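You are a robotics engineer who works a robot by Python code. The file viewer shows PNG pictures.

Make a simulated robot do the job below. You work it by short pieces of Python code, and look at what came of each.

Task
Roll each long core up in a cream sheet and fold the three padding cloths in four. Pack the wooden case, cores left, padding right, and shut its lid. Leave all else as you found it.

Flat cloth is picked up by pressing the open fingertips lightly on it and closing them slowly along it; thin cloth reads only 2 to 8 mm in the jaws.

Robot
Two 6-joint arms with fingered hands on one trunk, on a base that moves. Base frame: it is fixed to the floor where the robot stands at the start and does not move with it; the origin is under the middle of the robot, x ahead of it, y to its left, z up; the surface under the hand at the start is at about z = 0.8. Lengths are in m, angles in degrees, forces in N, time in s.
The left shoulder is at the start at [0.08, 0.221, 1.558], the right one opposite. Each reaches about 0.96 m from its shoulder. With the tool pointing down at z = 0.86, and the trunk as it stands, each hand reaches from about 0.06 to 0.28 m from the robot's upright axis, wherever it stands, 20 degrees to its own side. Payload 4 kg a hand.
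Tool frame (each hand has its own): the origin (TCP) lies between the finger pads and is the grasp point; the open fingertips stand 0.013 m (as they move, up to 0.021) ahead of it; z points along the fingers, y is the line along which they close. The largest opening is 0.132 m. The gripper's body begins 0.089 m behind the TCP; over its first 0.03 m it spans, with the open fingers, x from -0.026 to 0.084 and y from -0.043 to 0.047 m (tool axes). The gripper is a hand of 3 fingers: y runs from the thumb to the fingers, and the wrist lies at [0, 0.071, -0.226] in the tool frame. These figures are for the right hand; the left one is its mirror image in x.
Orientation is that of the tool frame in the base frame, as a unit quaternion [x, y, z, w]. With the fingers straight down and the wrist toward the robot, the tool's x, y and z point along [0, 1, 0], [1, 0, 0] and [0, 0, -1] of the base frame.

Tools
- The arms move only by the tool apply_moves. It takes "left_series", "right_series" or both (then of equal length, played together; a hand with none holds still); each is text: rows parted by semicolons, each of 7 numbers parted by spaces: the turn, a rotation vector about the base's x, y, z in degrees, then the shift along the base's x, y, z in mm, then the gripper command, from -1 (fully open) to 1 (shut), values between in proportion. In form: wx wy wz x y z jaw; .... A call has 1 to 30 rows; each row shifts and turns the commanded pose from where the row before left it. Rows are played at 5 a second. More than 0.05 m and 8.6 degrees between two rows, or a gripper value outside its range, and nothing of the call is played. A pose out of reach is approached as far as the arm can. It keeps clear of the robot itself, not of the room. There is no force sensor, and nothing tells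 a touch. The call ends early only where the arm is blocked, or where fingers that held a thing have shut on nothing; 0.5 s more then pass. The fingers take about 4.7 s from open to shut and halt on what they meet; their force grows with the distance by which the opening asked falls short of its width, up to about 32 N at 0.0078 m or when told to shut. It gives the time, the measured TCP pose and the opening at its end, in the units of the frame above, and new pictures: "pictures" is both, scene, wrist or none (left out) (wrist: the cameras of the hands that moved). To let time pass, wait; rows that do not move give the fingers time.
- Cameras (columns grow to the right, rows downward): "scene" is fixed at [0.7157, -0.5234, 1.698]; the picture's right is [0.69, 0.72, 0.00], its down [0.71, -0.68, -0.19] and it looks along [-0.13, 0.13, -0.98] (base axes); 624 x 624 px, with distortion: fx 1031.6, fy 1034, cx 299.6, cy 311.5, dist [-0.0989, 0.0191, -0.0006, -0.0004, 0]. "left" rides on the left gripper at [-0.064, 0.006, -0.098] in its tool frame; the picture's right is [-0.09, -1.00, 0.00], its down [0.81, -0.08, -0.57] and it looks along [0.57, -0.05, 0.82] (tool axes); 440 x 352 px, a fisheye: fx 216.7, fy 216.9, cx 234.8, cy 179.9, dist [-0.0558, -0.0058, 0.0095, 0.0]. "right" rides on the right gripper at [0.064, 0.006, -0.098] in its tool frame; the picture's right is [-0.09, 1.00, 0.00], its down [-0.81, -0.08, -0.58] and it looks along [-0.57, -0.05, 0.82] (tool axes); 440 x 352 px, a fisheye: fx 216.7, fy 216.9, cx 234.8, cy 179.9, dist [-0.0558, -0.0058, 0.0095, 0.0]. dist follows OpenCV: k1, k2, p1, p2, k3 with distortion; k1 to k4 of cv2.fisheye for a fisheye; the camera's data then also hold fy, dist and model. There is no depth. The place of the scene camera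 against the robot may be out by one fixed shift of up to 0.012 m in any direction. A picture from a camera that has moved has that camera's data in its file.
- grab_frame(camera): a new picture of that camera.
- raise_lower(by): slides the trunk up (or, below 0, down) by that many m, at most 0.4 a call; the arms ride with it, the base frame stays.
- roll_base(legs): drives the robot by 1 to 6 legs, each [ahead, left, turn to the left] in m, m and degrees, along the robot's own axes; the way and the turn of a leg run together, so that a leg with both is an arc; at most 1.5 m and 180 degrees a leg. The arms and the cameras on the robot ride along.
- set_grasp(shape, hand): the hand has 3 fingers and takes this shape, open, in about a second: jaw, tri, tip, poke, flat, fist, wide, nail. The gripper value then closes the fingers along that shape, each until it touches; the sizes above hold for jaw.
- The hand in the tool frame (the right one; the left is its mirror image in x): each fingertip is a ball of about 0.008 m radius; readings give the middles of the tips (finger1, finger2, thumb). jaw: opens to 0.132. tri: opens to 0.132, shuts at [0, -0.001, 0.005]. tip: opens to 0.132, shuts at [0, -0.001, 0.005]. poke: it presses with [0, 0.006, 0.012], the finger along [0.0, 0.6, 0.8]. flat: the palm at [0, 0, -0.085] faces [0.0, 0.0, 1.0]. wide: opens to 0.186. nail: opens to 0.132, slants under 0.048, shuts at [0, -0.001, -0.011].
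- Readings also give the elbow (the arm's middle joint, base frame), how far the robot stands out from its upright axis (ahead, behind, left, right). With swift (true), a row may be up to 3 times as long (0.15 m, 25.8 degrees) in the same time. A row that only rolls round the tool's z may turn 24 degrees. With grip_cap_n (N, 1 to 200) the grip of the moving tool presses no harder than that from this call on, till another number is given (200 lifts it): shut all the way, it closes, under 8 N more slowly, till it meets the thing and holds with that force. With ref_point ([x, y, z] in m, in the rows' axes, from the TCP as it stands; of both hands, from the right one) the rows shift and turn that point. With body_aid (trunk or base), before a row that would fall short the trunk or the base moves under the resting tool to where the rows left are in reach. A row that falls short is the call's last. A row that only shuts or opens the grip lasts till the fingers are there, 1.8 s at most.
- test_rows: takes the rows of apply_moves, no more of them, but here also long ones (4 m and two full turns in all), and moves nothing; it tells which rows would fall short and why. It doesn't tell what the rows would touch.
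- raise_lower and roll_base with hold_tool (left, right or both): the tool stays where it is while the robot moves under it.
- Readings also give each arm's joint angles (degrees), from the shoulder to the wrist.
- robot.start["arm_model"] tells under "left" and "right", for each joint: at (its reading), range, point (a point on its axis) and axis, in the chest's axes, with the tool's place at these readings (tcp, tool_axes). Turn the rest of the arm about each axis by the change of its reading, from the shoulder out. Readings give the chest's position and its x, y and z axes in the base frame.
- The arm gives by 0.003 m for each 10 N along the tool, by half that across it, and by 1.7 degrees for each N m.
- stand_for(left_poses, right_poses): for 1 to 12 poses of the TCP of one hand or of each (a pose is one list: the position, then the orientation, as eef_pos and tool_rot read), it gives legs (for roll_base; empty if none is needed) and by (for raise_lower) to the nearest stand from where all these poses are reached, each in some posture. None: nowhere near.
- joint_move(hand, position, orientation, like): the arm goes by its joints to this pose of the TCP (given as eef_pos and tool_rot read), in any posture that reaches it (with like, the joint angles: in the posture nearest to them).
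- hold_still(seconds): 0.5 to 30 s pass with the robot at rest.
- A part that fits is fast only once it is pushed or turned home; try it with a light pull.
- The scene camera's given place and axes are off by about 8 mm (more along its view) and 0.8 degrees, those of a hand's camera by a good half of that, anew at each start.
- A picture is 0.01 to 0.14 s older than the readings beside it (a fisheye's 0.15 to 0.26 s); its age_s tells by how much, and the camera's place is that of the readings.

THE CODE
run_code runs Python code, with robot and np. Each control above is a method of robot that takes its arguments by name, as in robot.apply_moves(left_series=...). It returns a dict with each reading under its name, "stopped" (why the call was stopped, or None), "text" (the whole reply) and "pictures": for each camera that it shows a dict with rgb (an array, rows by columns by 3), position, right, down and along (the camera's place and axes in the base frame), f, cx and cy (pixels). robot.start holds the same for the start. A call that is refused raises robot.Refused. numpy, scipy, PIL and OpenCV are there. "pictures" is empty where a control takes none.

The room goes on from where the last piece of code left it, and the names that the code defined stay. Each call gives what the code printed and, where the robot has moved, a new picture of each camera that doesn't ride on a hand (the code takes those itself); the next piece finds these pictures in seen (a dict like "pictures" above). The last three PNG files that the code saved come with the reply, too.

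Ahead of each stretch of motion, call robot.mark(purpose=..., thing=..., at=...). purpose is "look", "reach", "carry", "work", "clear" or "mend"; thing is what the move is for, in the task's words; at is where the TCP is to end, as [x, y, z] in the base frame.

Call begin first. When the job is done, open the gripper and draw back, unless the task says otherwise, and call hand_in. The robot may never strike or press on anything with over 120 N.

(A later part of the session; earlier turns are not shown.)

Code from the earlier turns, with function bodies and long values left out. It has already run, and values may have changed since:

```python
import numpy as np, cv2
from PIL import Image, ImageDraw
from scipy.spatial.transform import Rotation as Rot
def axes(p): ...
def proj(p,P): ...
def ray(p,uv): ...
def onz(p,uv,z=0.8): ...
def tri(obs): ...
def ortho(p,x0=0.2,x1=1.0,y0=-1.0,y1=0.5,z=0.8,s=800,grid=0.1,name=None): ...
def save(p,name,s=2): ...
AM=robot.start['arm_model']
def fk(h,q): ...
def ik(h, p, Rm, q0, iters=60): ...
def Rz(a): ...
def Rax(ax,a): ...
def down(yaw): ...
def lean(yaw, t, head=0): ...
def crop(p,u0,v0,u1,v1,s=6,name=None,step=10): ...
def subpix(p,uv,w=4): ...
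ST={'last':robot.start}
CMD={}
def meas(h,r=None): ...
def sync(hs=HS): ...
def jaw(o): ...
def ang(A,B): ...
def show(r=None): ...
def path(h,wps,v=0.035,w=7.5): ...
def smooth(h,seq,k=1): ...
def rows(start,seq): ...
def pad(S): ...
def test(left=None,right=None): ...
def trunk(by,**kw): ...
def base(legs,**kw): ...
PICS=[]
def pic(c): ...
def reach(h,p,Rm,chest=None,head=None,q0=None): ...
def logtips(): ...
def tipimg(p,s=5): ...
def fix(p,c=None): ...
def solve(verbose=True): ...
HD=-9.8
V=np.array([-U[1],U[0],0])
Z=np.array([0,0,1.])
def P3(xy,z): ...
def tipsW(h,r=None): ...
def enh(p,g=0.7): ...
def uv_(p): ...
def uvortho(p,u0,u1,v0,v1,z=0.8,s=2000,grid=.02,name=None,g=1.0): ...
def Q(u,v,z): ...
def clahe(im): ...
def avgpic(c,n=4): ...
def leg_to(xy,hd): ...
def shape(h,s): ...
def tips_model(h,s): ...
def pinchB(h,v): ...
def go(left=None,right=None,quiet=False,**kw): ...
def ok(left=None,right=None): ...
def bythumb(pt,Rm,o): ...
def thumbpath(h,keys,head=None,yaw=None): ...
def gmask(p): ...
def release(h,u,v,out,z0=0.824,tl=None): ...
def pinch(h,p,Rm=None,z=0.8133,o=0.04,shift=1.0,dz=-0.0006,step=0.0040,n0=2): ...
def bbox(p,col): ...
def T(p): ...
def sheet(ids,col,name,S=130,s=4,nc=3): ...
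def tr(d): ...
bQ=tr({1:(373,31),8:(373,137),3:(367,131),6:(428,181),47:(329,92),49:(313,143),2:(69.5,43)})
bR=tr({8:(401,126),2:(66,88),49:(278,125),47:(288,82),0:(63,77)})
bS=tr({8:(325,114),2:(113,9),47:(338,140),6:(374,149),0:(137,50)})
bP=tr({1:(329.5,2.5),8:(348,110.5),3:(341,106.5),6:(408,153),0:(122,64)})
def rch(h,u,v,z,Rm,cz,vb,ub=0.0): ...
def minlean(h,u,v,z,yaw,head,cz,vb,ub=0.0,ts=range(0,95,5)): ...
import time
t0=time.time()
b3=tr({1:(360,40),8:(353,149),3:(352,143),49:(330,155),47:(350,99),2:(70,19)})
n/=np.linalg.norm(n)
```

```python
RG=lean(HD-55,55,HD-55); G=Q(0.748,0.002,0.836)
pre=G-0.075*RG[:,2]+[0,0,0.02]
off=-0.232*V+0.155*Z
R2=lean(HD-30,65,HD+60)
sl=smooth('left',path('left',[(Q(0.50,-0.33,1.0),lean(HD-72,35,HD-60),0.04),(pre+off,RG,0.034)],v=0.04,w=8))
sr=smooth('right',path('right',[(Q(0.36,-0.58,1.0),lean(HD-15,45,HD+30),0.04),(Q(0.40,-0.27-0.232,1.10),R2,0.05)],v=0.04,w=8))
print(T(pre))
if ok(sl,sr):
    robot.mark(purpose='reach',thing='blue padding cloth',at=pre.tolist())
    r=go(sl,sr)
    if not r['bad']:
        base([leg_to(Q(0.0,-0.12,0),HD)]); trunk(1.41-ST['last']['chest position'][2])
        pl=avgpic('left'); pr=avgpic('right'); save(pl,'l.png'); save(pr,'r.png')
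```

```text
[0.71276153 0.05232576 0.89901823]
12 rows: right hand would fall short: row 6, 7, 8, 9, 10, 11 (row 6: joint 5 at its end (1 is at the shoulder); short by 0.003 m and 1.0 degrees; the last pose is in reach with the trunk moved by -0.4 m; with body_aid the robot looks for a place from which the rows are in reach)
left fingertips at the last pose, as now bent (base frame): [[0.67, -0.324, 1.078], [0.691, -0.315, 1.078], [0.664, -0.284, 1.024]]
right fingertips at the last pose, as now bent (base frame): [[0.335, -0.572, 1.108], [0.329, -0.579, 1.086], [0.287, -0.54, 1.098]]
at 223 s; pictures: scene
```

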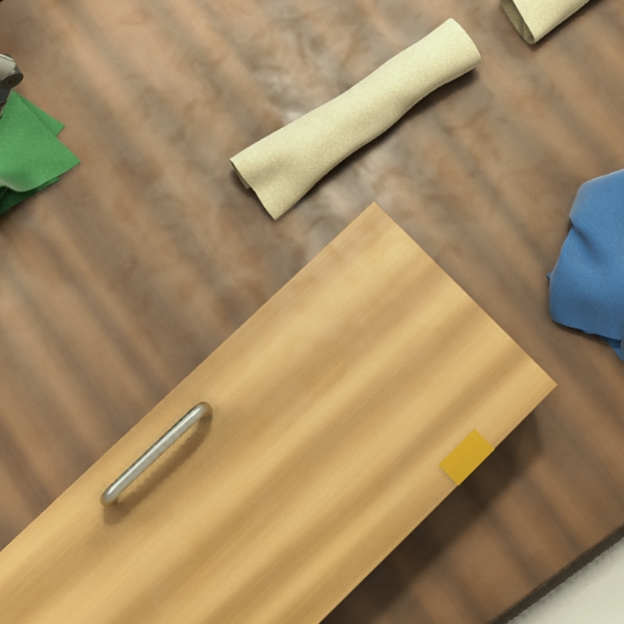

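```python
R2=lean(HD-30,72,HD+50)
sr=smooth('right',path('right',[(Q(0.38,-0.62,0.98),lean(HD-15,52,HD+20),0.04),(Q(0.42,-0.27-0.232,1.09),R2,0.05)],v=0.04,w=8))
if ok(sl,sr):
    robot.mark(purpose='reach',thing='blue padding cloth',at=pre.tolist())
    r=go(sl,sr)
    if not r['bad']:
        base([leg_to(Q(0.0,-0.12,0),HD)]); trunk(1.41-ST['last']['chest position'][2])
        pl=avgpic('left'); pr=avgpic('right'); save(pl,'l.png'); save(pr,'r.png')
```

```text
12 rows: right hand would fall short: row 9, 10, 11 (row 9: joint 5 at its end (1 is at the shoulder); short by 0.016 m and 4.0 degrees; the last pose is in reach with the trunk moved by -0.4 m; with body_aid the robot looks for a place from which the rows are in reach)
left fingertips at the last pose, as now bent (base frame): [[0.67, -0.324, 1.078], [0.691, -0.315, 1.078], [0.664, -0.284, 1.024]]
right fingertips at the last pose, as now bent (base frame): [[0.351, -0.578, 1.103], [0.349, -0.586, 1.081], [0.31, -0.542, 1.083]]
at 223 s; pictures: scene
```

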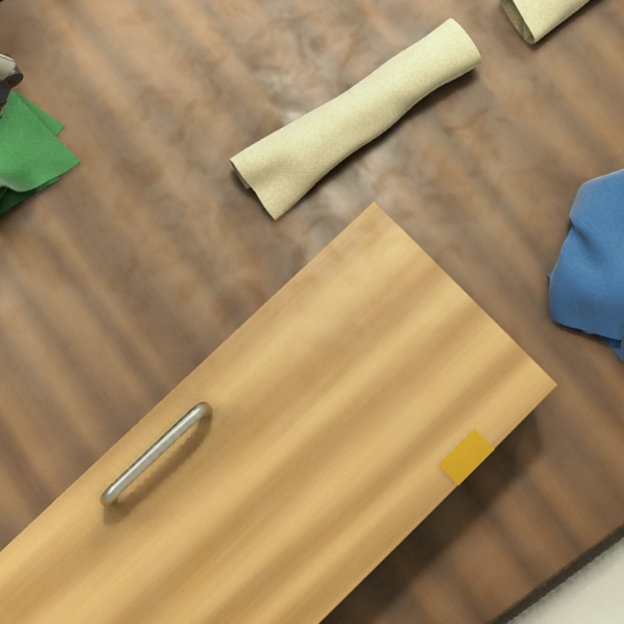

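```python
def jpath(h,seq,chest=None,q0=None,pr_=True):
    q=ST['last'][h+'_joint angles'] if q0 is None else q0; out=[]
    for p,Rm,o in seq:
        q,e=reach(h,p,Rm,chest=chest,head=None if chest is None else HD,q0=q); out.append((q,e))
    if pr_:
        for (q,e),s in zip(out,seq): print(T(s[0]).round(3),np.round(q).astype(int).tolist(),'%.3f'%e)
    return out
jpath('right',sr)
for yaw,t,hd_ in [(-30,72,50),(-45,70,45),(-60,70,30),(-60,80,30),(-45,80,45),(-90,70,0),(-75,75,15)]:
    print(yaw,t,hd_,[ (np.round(q).astype(int).tolist(),round(e,3)) for q,e in [rch('right',0.42,-0.27,1.09,lean(HD+yaw,t,HD+hd_),1.565,-0.12),rch('right',0.44,-0.12,0.98,lean(HD+yaw,t,HD+hd_),1.565,-0.12)]])
```

```text
[ 0.364 -0.652  0.916] [22, -16, 0, 105, 0, -104, -21] 0.000
[ 0.368 -0.644  0.932] [25, -18, 0, 108, 6, -103, -23] 0.000
[ 0.372 -0.636  0.948] [29, -20, 0, 110, 13, -101, -25] 0.000
[ 0.376 -0.628  0.964] [33, -22, 0, 112, 19, -100, -27] 0.000
[ 0.381 -0.617  0.981] [36, -23, 0, 113, 26, -98, -29] 0.000
[ 0.387 -0.6    0.998] [36, -21, 0, 113, 32, -105, -27] 0.000
[ 0.393 -0.581  1.017] [35, -19, 0, 112, 38, -110, -23] 0.000
[ 0.4   -0.561  1.035] [33, -18, 0, 111, 45, -114, -18] 0.000
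[ 0.407 -0.541  1.053] [32, -16, 0, 110, 53, -115, -13] 0.014
[ 0.413 -0.522  1.072] [30, -14, 0, 108, 61, -115, -8] 0.025
[ 0.42  -0.502  1.09 ] [28, -13, 0, 106, 69, -115, -4] 0.028
-30 72 50 [([28, -13, 0, 105, 69, -115, -4], np.float64(0.028)), ([-2, -11, 0, 85, 71, -85, -10], np.float64(0.0))]
-45 70 45 [([28, -16, 0, 107, 74, -115, 8], np.float64(0.0)), ([-4, -13, 0, 86, 77, -79, -1], np.float64(0.0))]
-60 70 30 [([27, -24, 0, 114, 75, -98, 10], np.float64(0.0)), ([-13, -20, 0, 91, 84, -56, 1], np.float64(0.0))]
-60 80 30 [([29, -24, 0, 107, 81, -98, -2], np.float64(0.0)), ([-13, -18, 0, 83, 97, -58, -18], np.float64(0.0))]
-45 80 45 [([30, -15, 0, 100, 79, -115, -2], np.float64(0.0)), ([-3, -12, 0, 78, 86, -81, -16], np.float64(0.0))]
-90 70 0 [([1, -38, 0, 121, 75, -43, 20], np.float64(0.0)), ([-44, -21, 0, 92, 33, 4, 71], np.float64(0.0))]
-75 75 15 [([20, -33, 0, 115, 80, -75, 5], np.float64(0.0)), ([-28, -22, 0, 89, 108, -28, -16], np.float64(0.0))]
at 223 s; pictures: none, as the robot has not moved
```

```python
R2=lean(HD-55,70,HD+35)
sr=smooth('right',path('right',[(Q(0.42,-0.27-0.232,1.08),R2,0.05,12)]))
if ok(sl,sr):
    robot.mark(purpose='reach',thing='blue padding cloth',at=pre.tolist())
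    r=go(sl,sr)
    if not r['bad']:
        base([leg_to(Q(0.0,-0.12,0),HD)]); trunk(1.41-ST['last']['chest position'][2])
        pl=avgpic('left'); pr=avgpic('right'); save(pl,'l.png'); save(pr,'r.png')
```

```text
12 rows: right hand would fall short: row 6 (row 6: joint 5 at its end (1 is at the shoulder); short by 0.021 m and 7.0 degrees; the last pose is in reach with the trunk moved by -0.15 m; with body_aid the robot looks for a place from which the rows are in reach)
left fingertips at the last pose, as now bent (base frame): [[0.67, -0.324, 1.078], [0.691, -0.315, 1.078], [0.664, -0.284, 1.024]]
right fingertips at the last pose, as now bent (base frame): [[0.347, -0.587, 1.089], [0.341, -0.59, 1.066], [0.319, -0.538, 1.078]]
at 223 s; pictures: scene
```

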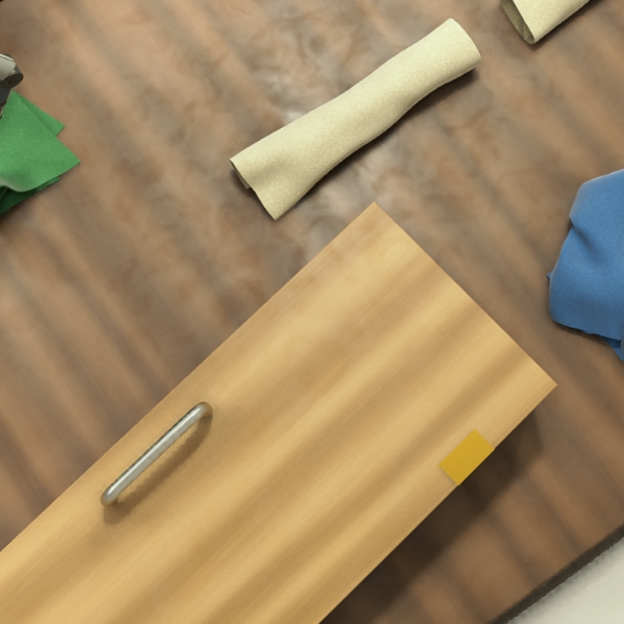

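```python
def fkW(h,q):
    r=ST['last']; c=np.array(r['chest position']); A=np.array(r['chest axes']).T
    P,Rm,_,_=fk(h,q); return c+A@P,A@Rm
def jline(h,p,Rm,o=None,n=None,start=None,v=0.04,w=8.0,ease=False):
    p0,R0_,o0=CMD[h] if start is None else start; o=o0 if o is None else o
    qa,ea=reach(h,p0,R0_,q0=ST['last'][h+'_joint angles']); qb,eb=reach(h,p,Rm,q0=qa)
    if eb>1e-3: print('jline: target error',h,round(eb,4),np.round(qb))
    def gen(n):
        (Pa,Ra),(Pb,Rb)=fkW(h,qa),fkW(h,qb); out=[]
        for i in range(1,n+1):
            f=i/n; P,Rr=fkW(h,qa+(qb-qa)*f)
            P=P+(p0-Pa)*(1-f)+(np.array(p)-Pb)*f
            rv=Rot.from_matrix(R0_@Ra.T).as_rotvec()*(1-f)+Rot.from_matrix(Rm@Rb.T).as_rotvec()*f
            out.append((P,Rot.from_rotvec(rv).as_matrix()@Rr,o0+(o-o0)*f))
        return out
    if n: return gen(n)
    for n in range(1,60):
        s=[(p0,R0_,o0)]+gen(n)
        if all(np.linalg.norm(a[0]-b[0])<=v and ang(a[1],b[1])<=w for a,b in zip(s[:-1],s[1:])): return s[1:]
sr=jline('right',Q(0.42,-0.27-0.232,1.08),R2,0.05,n=12)
print([T(s[0]).round(2).tolist() for s in sr])
if ok(sl,sr):
    robot.mark(purpose='reach',thing='blue padding cloth',at=pre.tolist())
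    r=go(sl,sr)
    if not r['bad']:
        base([leg_to(Q(0.0,-0.12,0),HD)]); trunk(1.41-ST['last']['chest position'][2])
        pl=avgpic('left'); pr=avgpic('right'); save(pl,'l.png'); save(pr,'r.png')
```

```text
[[0.36, -0.64, 0.9], [0.37, -0.62, 0.91], [0.38, -0.6, 0.92], [0.38, -0.59, 0.93], [0.39, -0.57, 0.94], [0.39, -0.56, 0.96], [0.4, -0.54, 0.97], [0.41, -0.53, 0.99], [0.41, -0.52, 1.01], [0.41, -0.51, 1.03], [0.42, -0.51, 1.06], [0.42, -0.5, 1.08]]
12 rows: every row is in reach
left fingertips at the last pose, as now bent (base frame): [[0.67, -0.324, 1.078], [0.691, -0.315, 1.078], [0.664, -0.284, 1.024]]
right fingertips at the last pose, as now bent (base frame): [[0.347, -0.587, 1.089], [0.34, -0.59, 1.066], [0.318, -0.537, 1.078]]
t 226.3 stopped None base [-0.0588, -0.3471, -9.9] chest z 1.5652
left [ 0.6708 -0.2989  1.0537] err mm [-1.  -0.5 -0.3] ang 0.5 open 0.0337 q [7, 27, 0, 68, 13, -88, -62]
right [ 0.3274 -0.5649  1.0796] err mm [-1.   1.3 -0.4] ang 0.5 open 0.0491 q [28, -23, 0, 111, 74, -104, 8]
t 228.7 stopped None base [-0.0185, -0.1206, -10.2] chest z 1.5652
left [ 0.7106 -0.0704  1.0536] err mm [0. 0. 0.] ang 0.0 open 0.0337 q [7, 27, 0, 68, 13, -88, -62]
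right [ 0.3661 -0.3356  1.0799] err mm [0. 0. 0.] ang 0.0 open 0.0491 q [28, -23, 0, 111, 74, -104, 8]
t 231.2 stopped None base [-0.0185, -0.1208, -10.2] chest z 1.4104
left [ 0.7103 -0.0715  0.8995] err mm [0. 0. 0.] ang 0.0 open 0.0336 q [7, 27, 0, 68, 13, -88, -62]
right [ 0.3655 -0.3372  0.9255] err mm [0. 0. 0.] ang 0.0 open 0.0491 q [28, -23, 0, 112, 74, -104, 8]
at 231 s; pictures: scene, l.png, r.png
```

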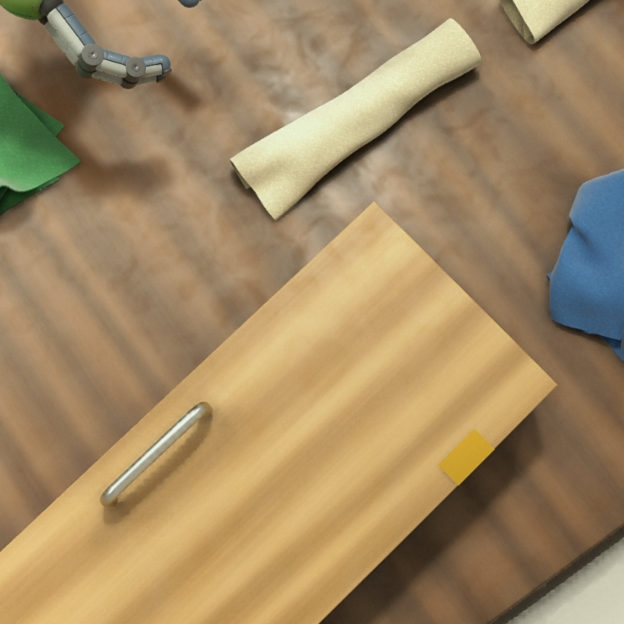

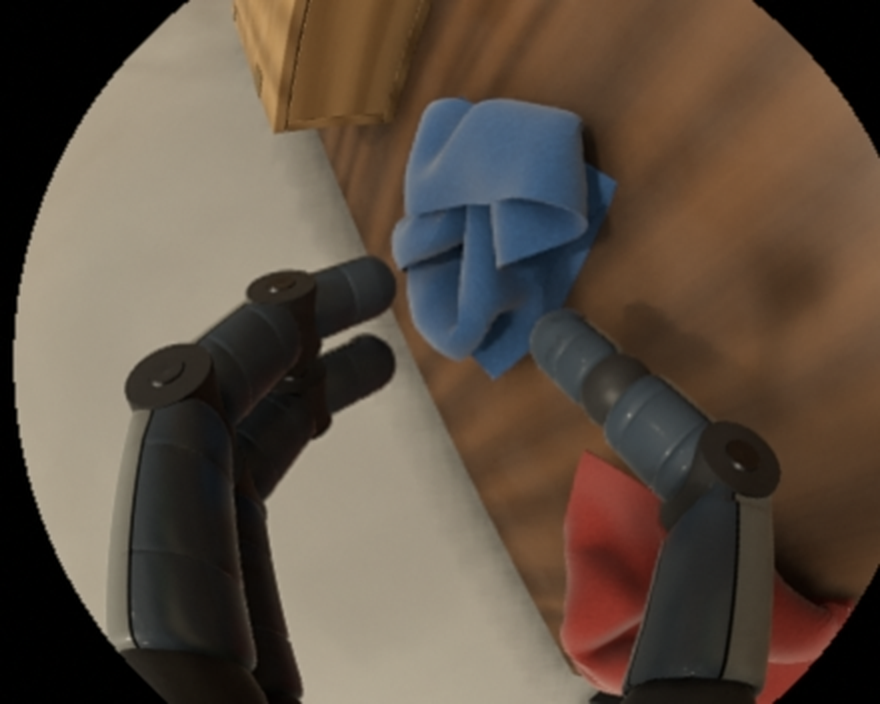

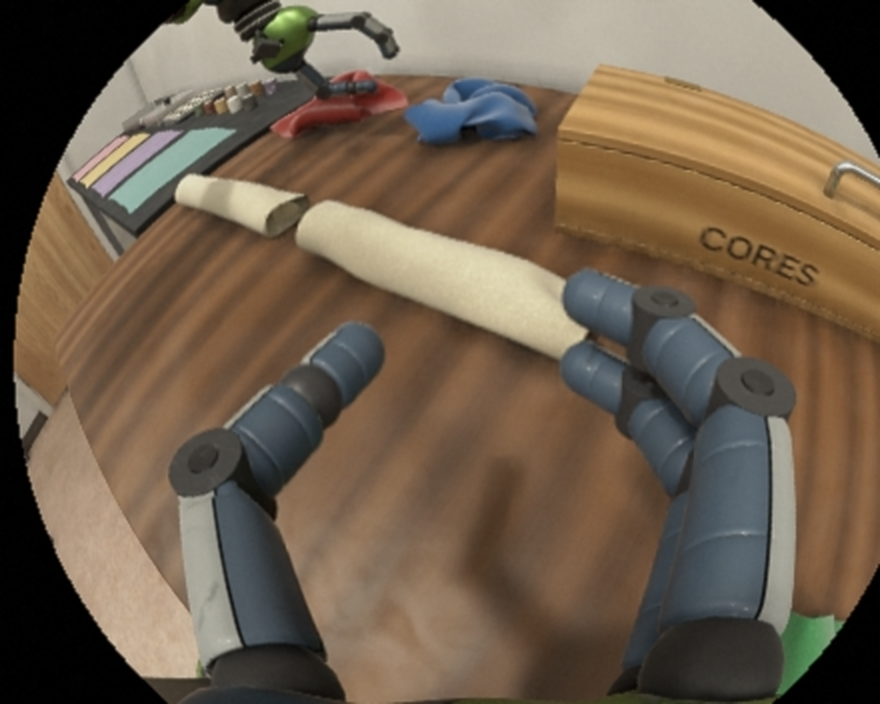

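```python
print(pl['id'],pr['id'])
for X in (bQ,bP,b3,bR,bS): print(proj(fix(pl),X).round(1))
crop(pl,185,40,325,200,6,'a.png'); crop(pr,190,25,280,85,10,'b.png')
```

```text
129 130
[247.9 132.2]
[291.4 111.2]
[245.   99.8]
[245.9 187.5]
[305.1  90.7]
at 231 s; pictures: a.png, b.png
```

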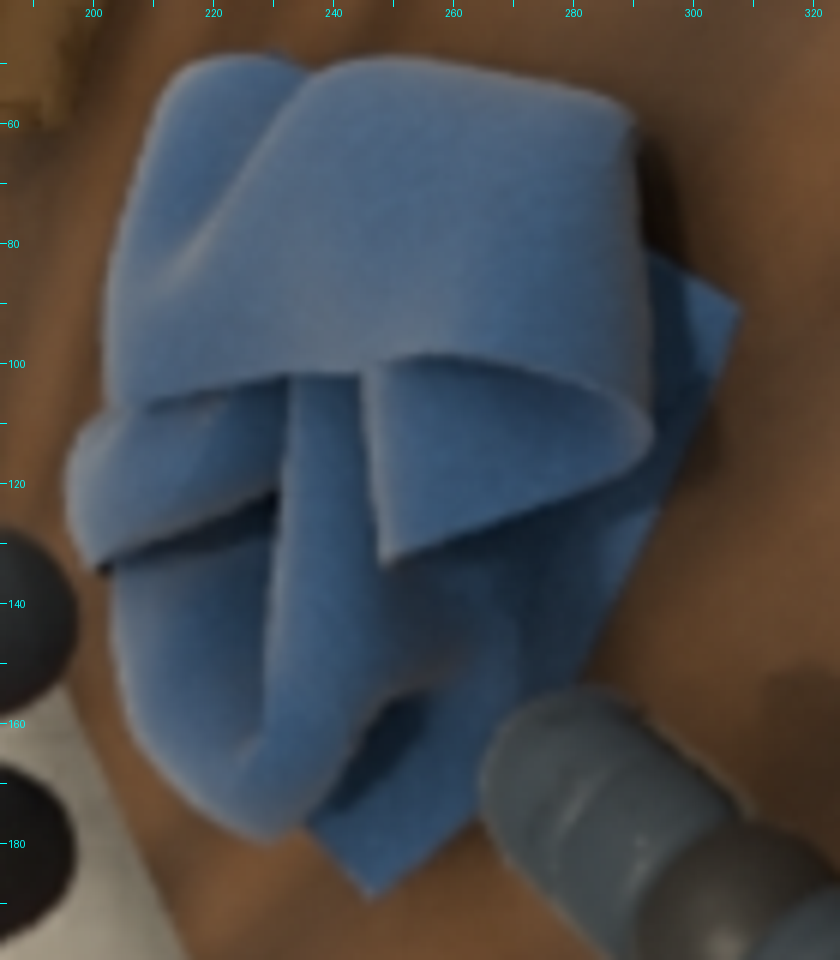

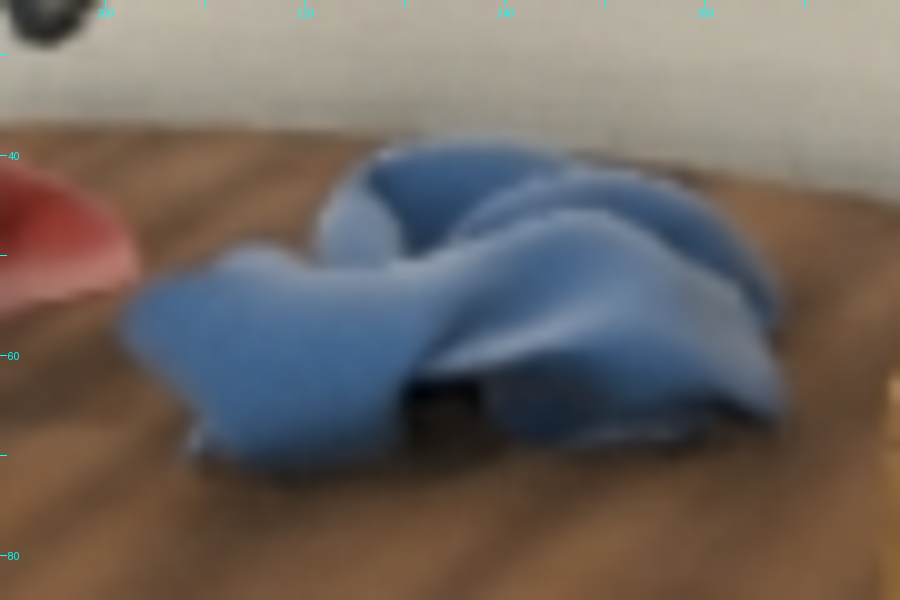

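```python
def edge(obs):
    N=[]
    for p,a,b in obs:
        n=np.cross(ray(fix(p),a)[0],ray(fix(p),b)[0]); N.append(n/np.linalg.norm(n))
    _,s,Vt=np.linalg.svd(np.array(N)); d=Vt[-1]
    p,a,b=obs[0]
    if d@(ray(fix(p),b)[0]-ray(fix(p),a)[0])<0: d=-d
    return d,s
e2,s2=edge([(pl,(248,133.5),(244.5,101)),(PICS[1],(373,31),(360,40)),(PICS[8],(373,137),(357,149)),(PICS[49],(313,143),(330,154)),(PICS[47],(329,92),(346,101)),(PICS[6],(428,181),(411,200))])
e1,s1=edge([(pl,(248,133.5),(285,119)),(PICS[1],(373,31),(352,14)),(PICS[8],(373,137),(352,116)),(PICS[49],(313,143),(310,165)),(PICS[47],(329,92),(328,110)),(PICS[2],(69.5,43),(93,29))])
print(T(e1).round(2),s1.round(2),T(e2).round(2),s2.round(2),np.degrees(np.arccos(e1@e2)))
n=np.cross(e1,e2); n/=np.linalg.norm(n); print(T(n).round(2))
bQ=tr({129:(248,133.5),1:(373,31),8:(373,137),3:(367,131),6:(428,181),47:(329,92),49:(313,143),2:(69.5,43)})
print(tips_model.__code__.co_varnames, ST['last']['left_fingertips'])
```

```text
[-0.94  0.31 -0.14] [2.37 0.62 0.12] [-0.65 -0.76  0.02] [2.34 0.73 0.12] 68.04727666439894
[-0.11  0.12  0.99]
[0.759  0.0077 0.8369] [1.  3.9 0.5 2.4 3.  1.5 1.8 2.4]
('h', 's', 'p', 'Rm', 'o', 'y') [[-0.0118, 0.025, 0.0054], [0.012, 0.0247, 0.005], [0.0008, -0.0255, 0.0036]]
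at 231 s; pictures: none, as the robot has not moved
```

```python
hh=Rz(HD-55)@np.array([1,0,0.])
C=Q(0.7438,0.003,0.8375); Gp=C-0.0045*RG[:,2]
s=smooth('left',path('left',[(Gp-0.036*hh+[0,0,0.004],RG,0.028,4),(Gp,None,0.026,3)]))
s+=[(Gp,RG,0.026)]+[(Gp+0.002*hh*f,RG,0.026*(1-f)) for f in (0.2,0.4,0.6,0.8,1)]+[(Gp+0.002*hh,RG,0.0)]*2
if ok(s):
    robot.mark(purpose='reach',thing='corner of the blue padding cloth',at=Gp.tolist())
    go(s,grip_cap_n=18)
    pl=avgpic('left'); pr=avgpic('right'); save(pl,'l.png'); crop(pr,150,10,290,90,7,'r.png')
```

```text
15 rows: every row is in reach
left fingertips at the last pose, as now bent (base frame): [[0.73, -0.144, 0.858], [0.752, -0.134, 0.858], [0.728, -0.112, 0.816]]
t 236.1 stopped None base [-0.0185, -0.1208, -10.2] chest z 1.4104
left [ 0.7329 -0.122   0.8396] err mm [ 0.2  0.1 -0.5] ang 0.2 open 0.0014 q [2, 35, 0, 45, 13, -72, -61]
right [ 0.3656 -0.3373  0.9247] err mm [ 0.1 -0.1 -0.8] ang 0.0 open 0.0491 q [28, -23, 0, 111, 74, -104, 8]
at 239 s; pictures: scene, l.png, r.png
```

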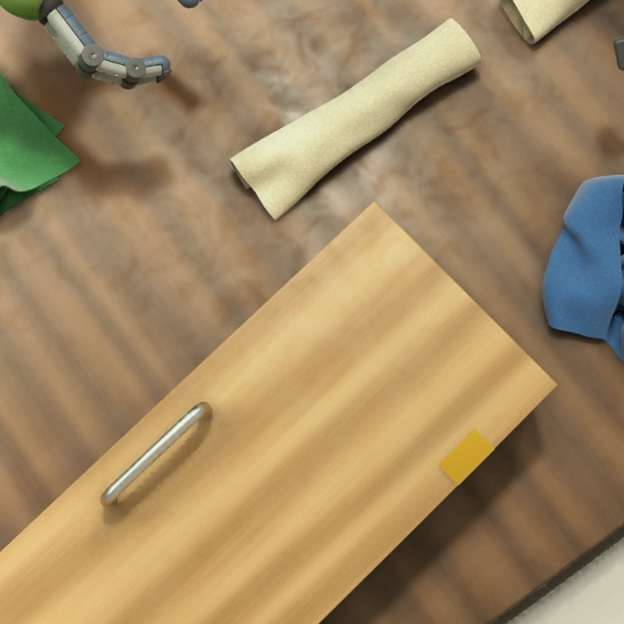

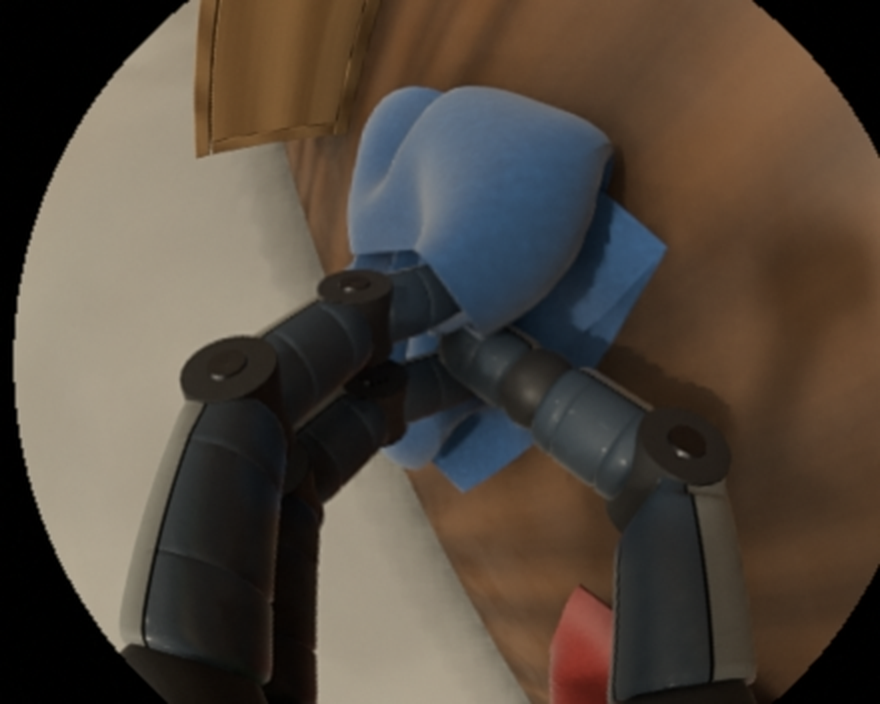

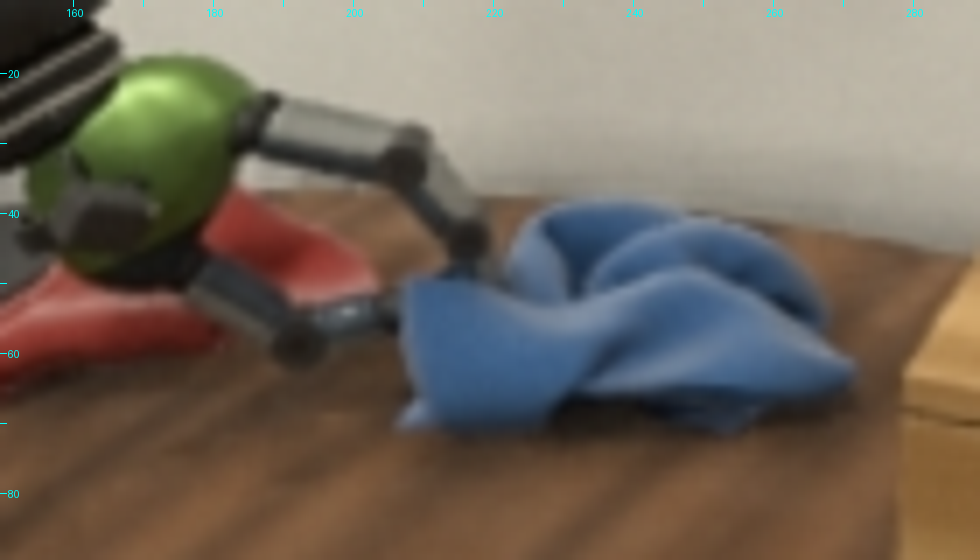

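```python
robot.mark(purpose='carry',thing='blue padding cloth',at=(CMD['left'][0]+[0,0,0.165]).tolist())
trunk(0.165)
pl=avgpic('left'); pr=avgpic('right'); save(pl,'l.png'); save(pr,'r.png')
```

```text
t 241.5 stopped None base [-0.0185, -0.1208, -10.2] chest z 1.5749
left [ 0.7335 -0.122   1.0048] err mm [0. 0. 0.] ang 0.0 open 0.0013 q [2, 35, 0, 45, 13, -72, -60]
right [ 0.3662 -0.3375  1.0888] err mm [0. 0. 0.] ang 0.0 open 0.0491 q [28, -23, 0, 111, 74, -104, 8]
at 243 s; pictures: scene, l.png, r.png
```

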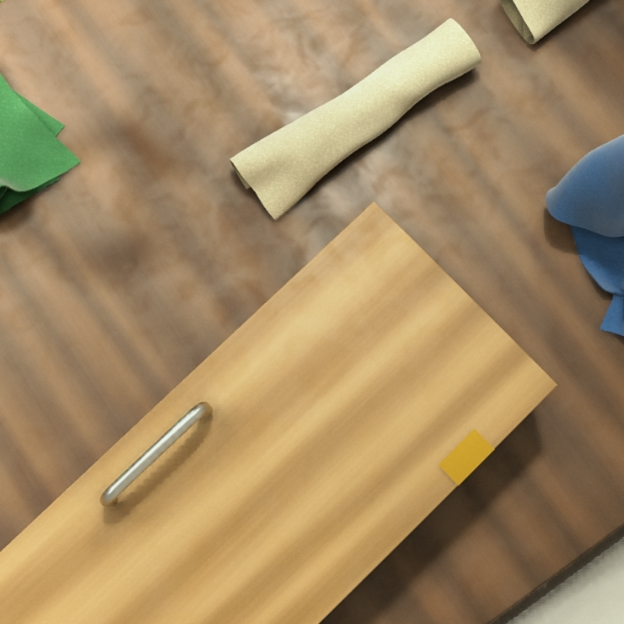

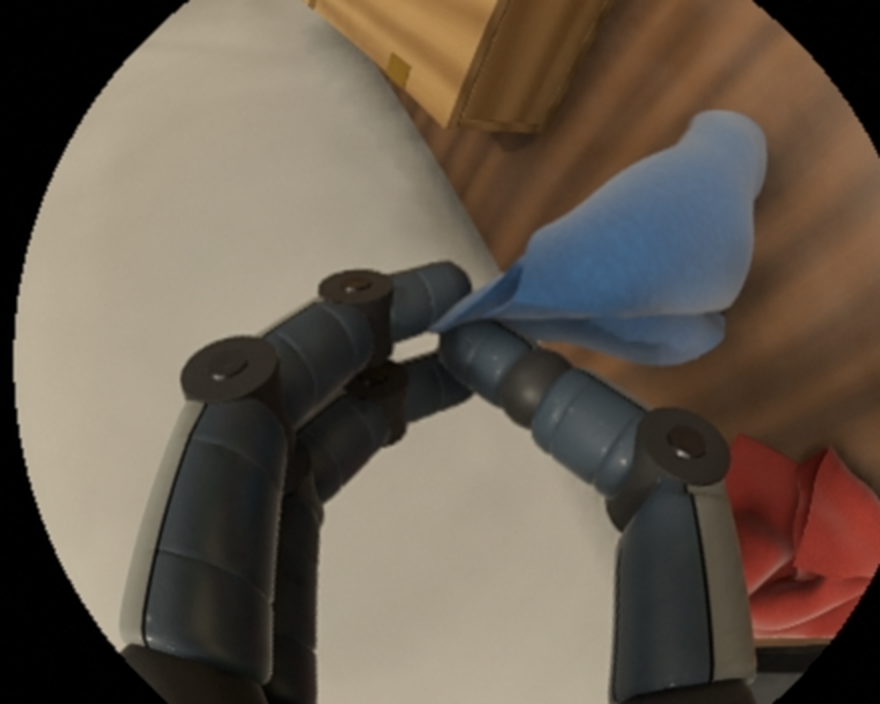

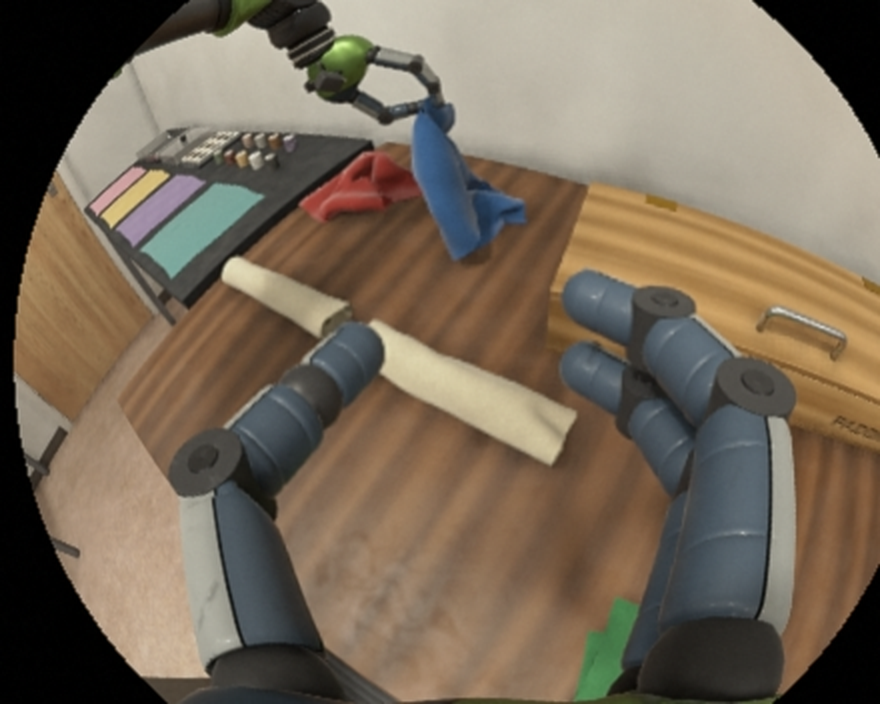

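```python
RH=lean(HD-40,80,HD-40)
s1=jline('left',Q(0.66,-0.02,1.24),lean(HD-48,76,HD-48),v=0.03)
s2=jline('left',Q(0.48,-0.07,1.28),RH,start=s1[-1],v=0.025)
sl=smooth('left',s1+s2,2); sl+=[sl[-1]]*3
sr=jline('right',Q(0.38,-0.20,1.02),lean(HD-42,72,HD+48),0.045,n=len(sl)-3)
print([T(s[0]).round(2).tolist() for s in sl])
if ok(sl,sr):
    robot.mark(purpose='carry',thing='blue padding cloth',at=sl[-1][0].tolist())
    go(sl,sr)
    pl=avgpic('left'); pr=avgpic('right'); save(pl,'l.png'); save(pr,'r.png')
```

```text
[[0.75, 0.0, 1.02], [0.75, 0.0, 1.04], [0.75, -0.0, 1.06], [0.74, -0.0, 1.08], [0.74, -0.0, 1.11], [0.73, -0.01, 1.13], [0.72, -0.01, 1.15], [0.71, -0.01, 1.17], [0.69, -0.01, 1.2], [0.68, -0.02, 1.22], [0.66, -0.02, 1.23], [0.64, -0.03, 1.24], [0.62, -0.04, 1.24], [0.6, -0.05, 1.24], [0.58, -0.05, 1.25], [0.56, -0.06, 1.25], [0.54, -0.06, 1.26], [0.52, -0.07, 1.26], [0.5, -0.07, 1.27], [0.48, -0.07, 1.28], [0.48, -0.07, 1.28], [0.48, -0.07, 1.28], [0.48, -0.07, 1.28]]
23 rows: every row is in reach
left fingertips at the last pose, as now bent (base frame): [[0.455, -0.163, 1.286], [0.472, -0.146, 1.282], [0.46, -0.151, 1.278]]
right fingertips at the last pose, as now bent (base frame): [[0.367, -0.282, 1.031], [0.362, -0.286, 1.007], [0.322, -0.233, 1.019]]
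t 247.3 stopped None base [-0.0185, -0.1208, -10.2] chest z 1.575
left [ 0.4608 -0.1508  1.2806] err mm [-0.3 -0.1  0.6] ang 0.3 open 0.0012 q [-8, -13, 0, 143, 20, -94, -24]
right [ 0.3399 -0.2617  1.0208] err mm [-0.5  0.1  0.8] ang 0.4 open 0.046 q [17, -22, 0, 97, 72, -102, -7]
at 251 s; pictures: scene, l.png, r.png
```

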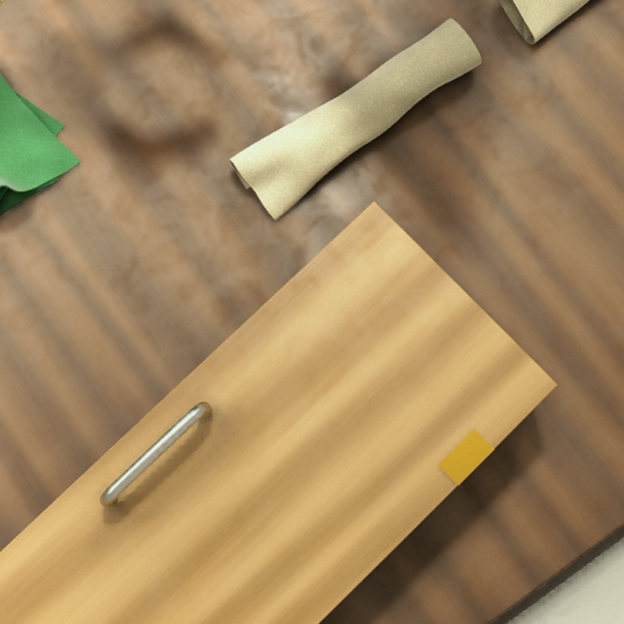

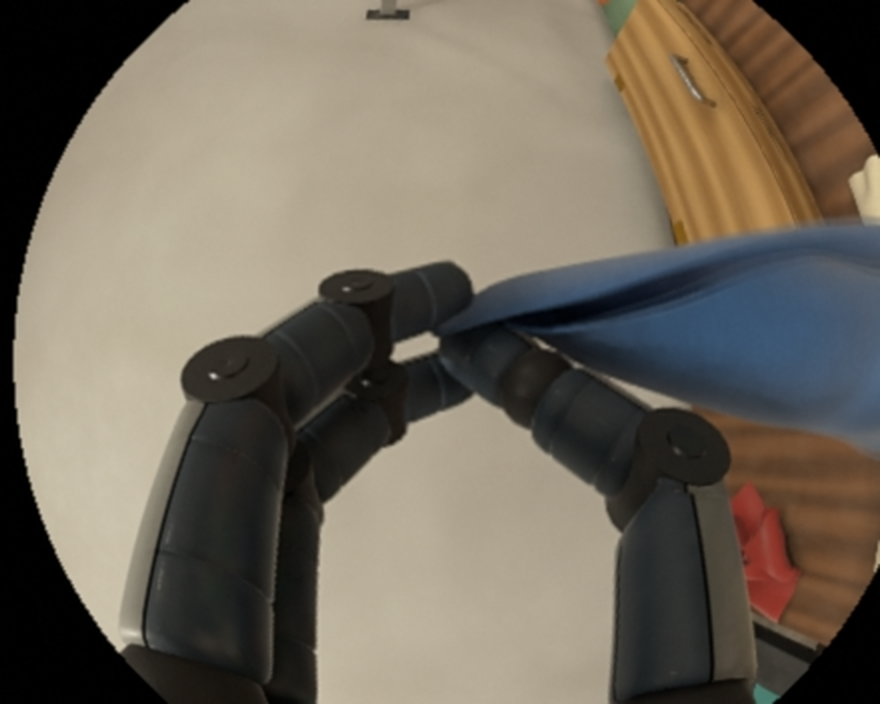

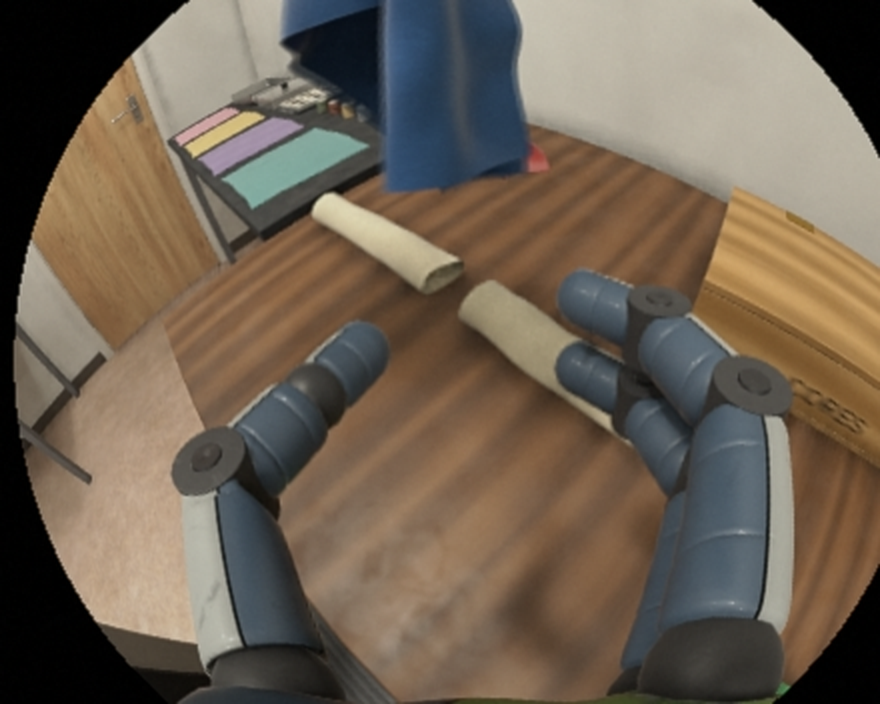

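```python
A_=meas('left')[0]
def onvert(p,uv,A):
    p=fix(p); d=ray(p,uv)[0]; o=p['position']; t=((A-o)[:2]@d[:2])/(d[:2]@d[:2]); return o+t*d
for uv in [(194,95),(225,94),(263,86),(141,21),(190,65)]:
    X=onvert(pr,uv,A_); print(uv,T(X).round(3),np.linalg.norm(X-A_).round(3))
crop(clahe(pr) if False else pr,120,0,290,110,7,'a.png')
p2=pic('right'); print(np.abs(p2['rgb'].astype(int)-pr['rgb']).max(), np.abs(p2['rgb'].astype(int)-pr['rgb'])[:100,130:280].mean())
g=(np.clip((pr['rgb']/255.)**0.5,0,1)*255).astype(np.uint8); crop(dict(pr,rgb=g),120,0,290,110,7,'b.png')
```

```text
(194, 95) [ 0.448 -0.053  0.984] 0.298
(225, 94) [ 0.48  -0.071  0.976] 0.305
(263, 86) [ 0.511 -0.106  0.987] 0.298
(141, 21) [ 0.412 -0.046  1.095] 0.199
(190, 65) [ 0.451 -0.054  1.025] 0.258
149 6.108888888888889
at 252 s; pictures: a.png, b.png
```

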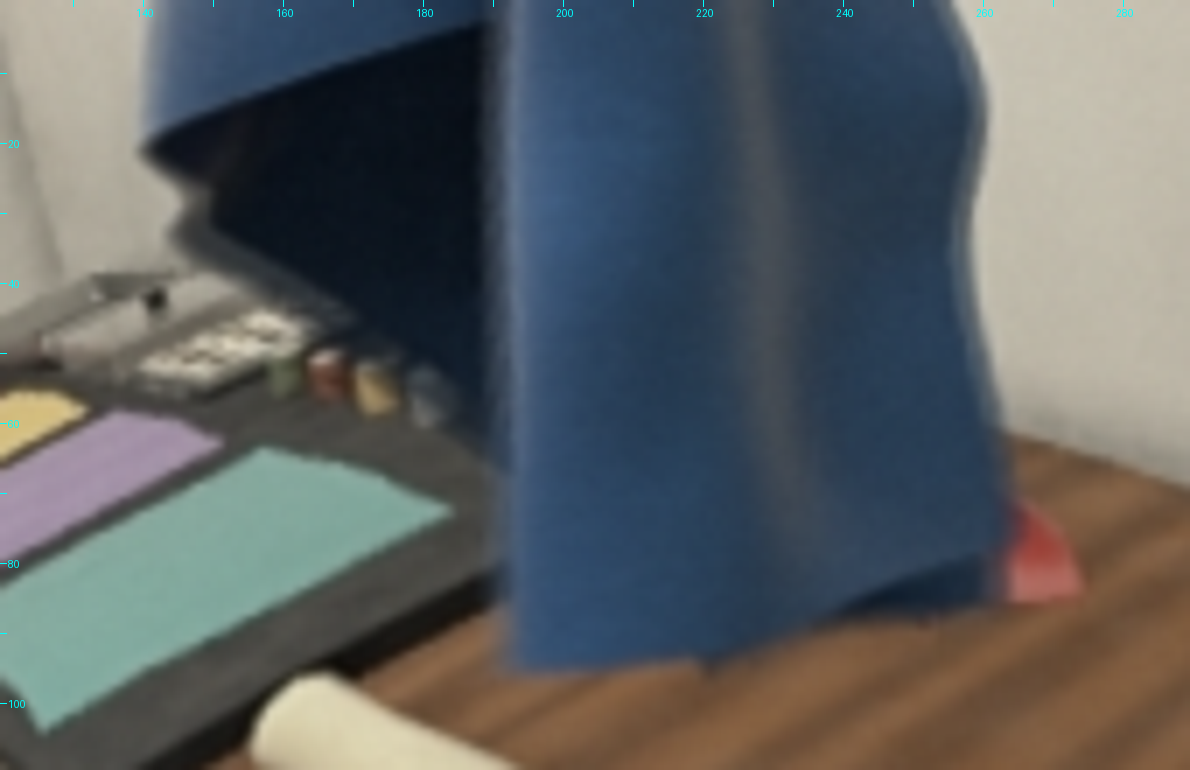

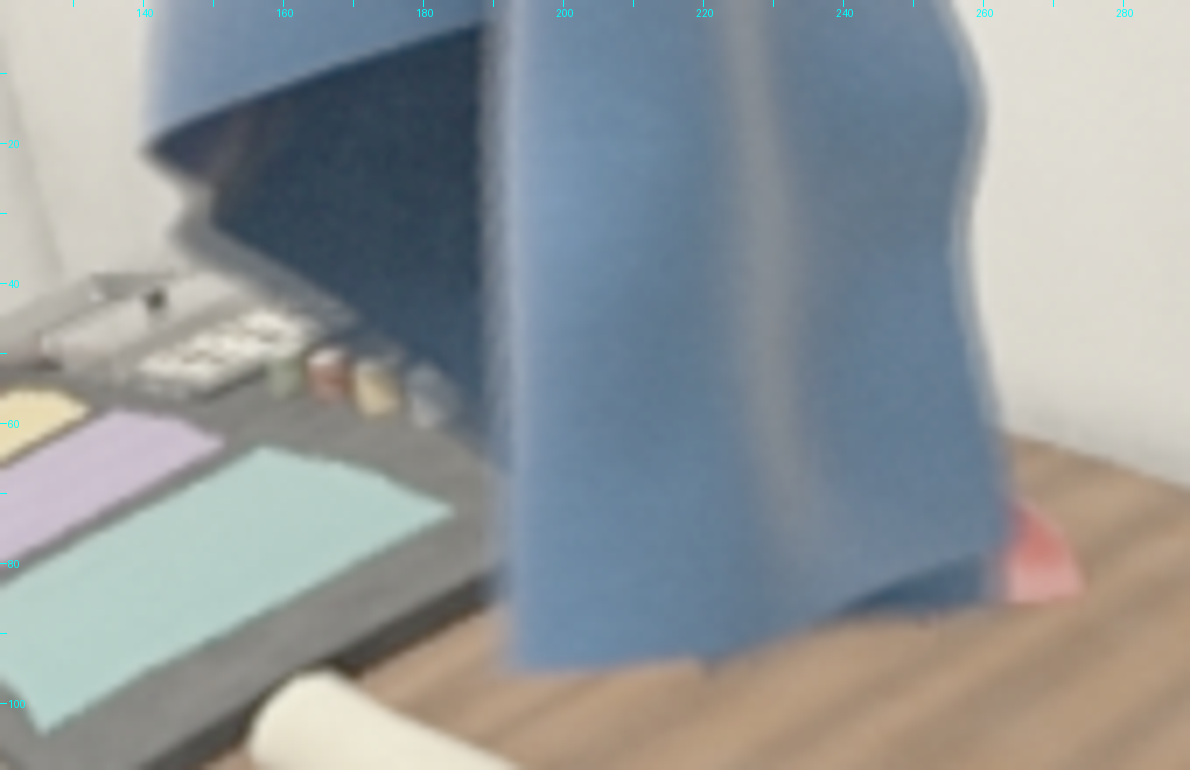

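```python
def gam(p,g=0.6): return dict(p,rgb=(np.clip((p['rgb']/255.)**g,0,1)*255).astype(np.uint8))
ims=[]
for i in range(4):
    p2=pic('right'); ims.append(np.array(crop(gam(p2),120,0,290,110,4)))
Image.fromarray(np.vstack([np.hstack(ims[:2]),np.hstack(ims[2:])])).save('a.png')
pl=pic('left'); crop(gam(pl),200,80,440,260,4,'b.png')
crop(gam(PICS[134]),170,20,290,150,7,'c.png'); print([(p['id'],p['cam']) for p in PICS[129:]])
```

```text
[(129, 'left'), (130, 'right'), (131, 'left'), (132, 'right'), (133, 'left'), (134, 'right'), (135, 'left'), (136, 'right'), (137, 'right'), (138, 'right'), (139, 'right'), (140, 'right'), (141, 'right'), (142, 'left')]
at 252 s; pictures: a.png, b.png, c.png
```

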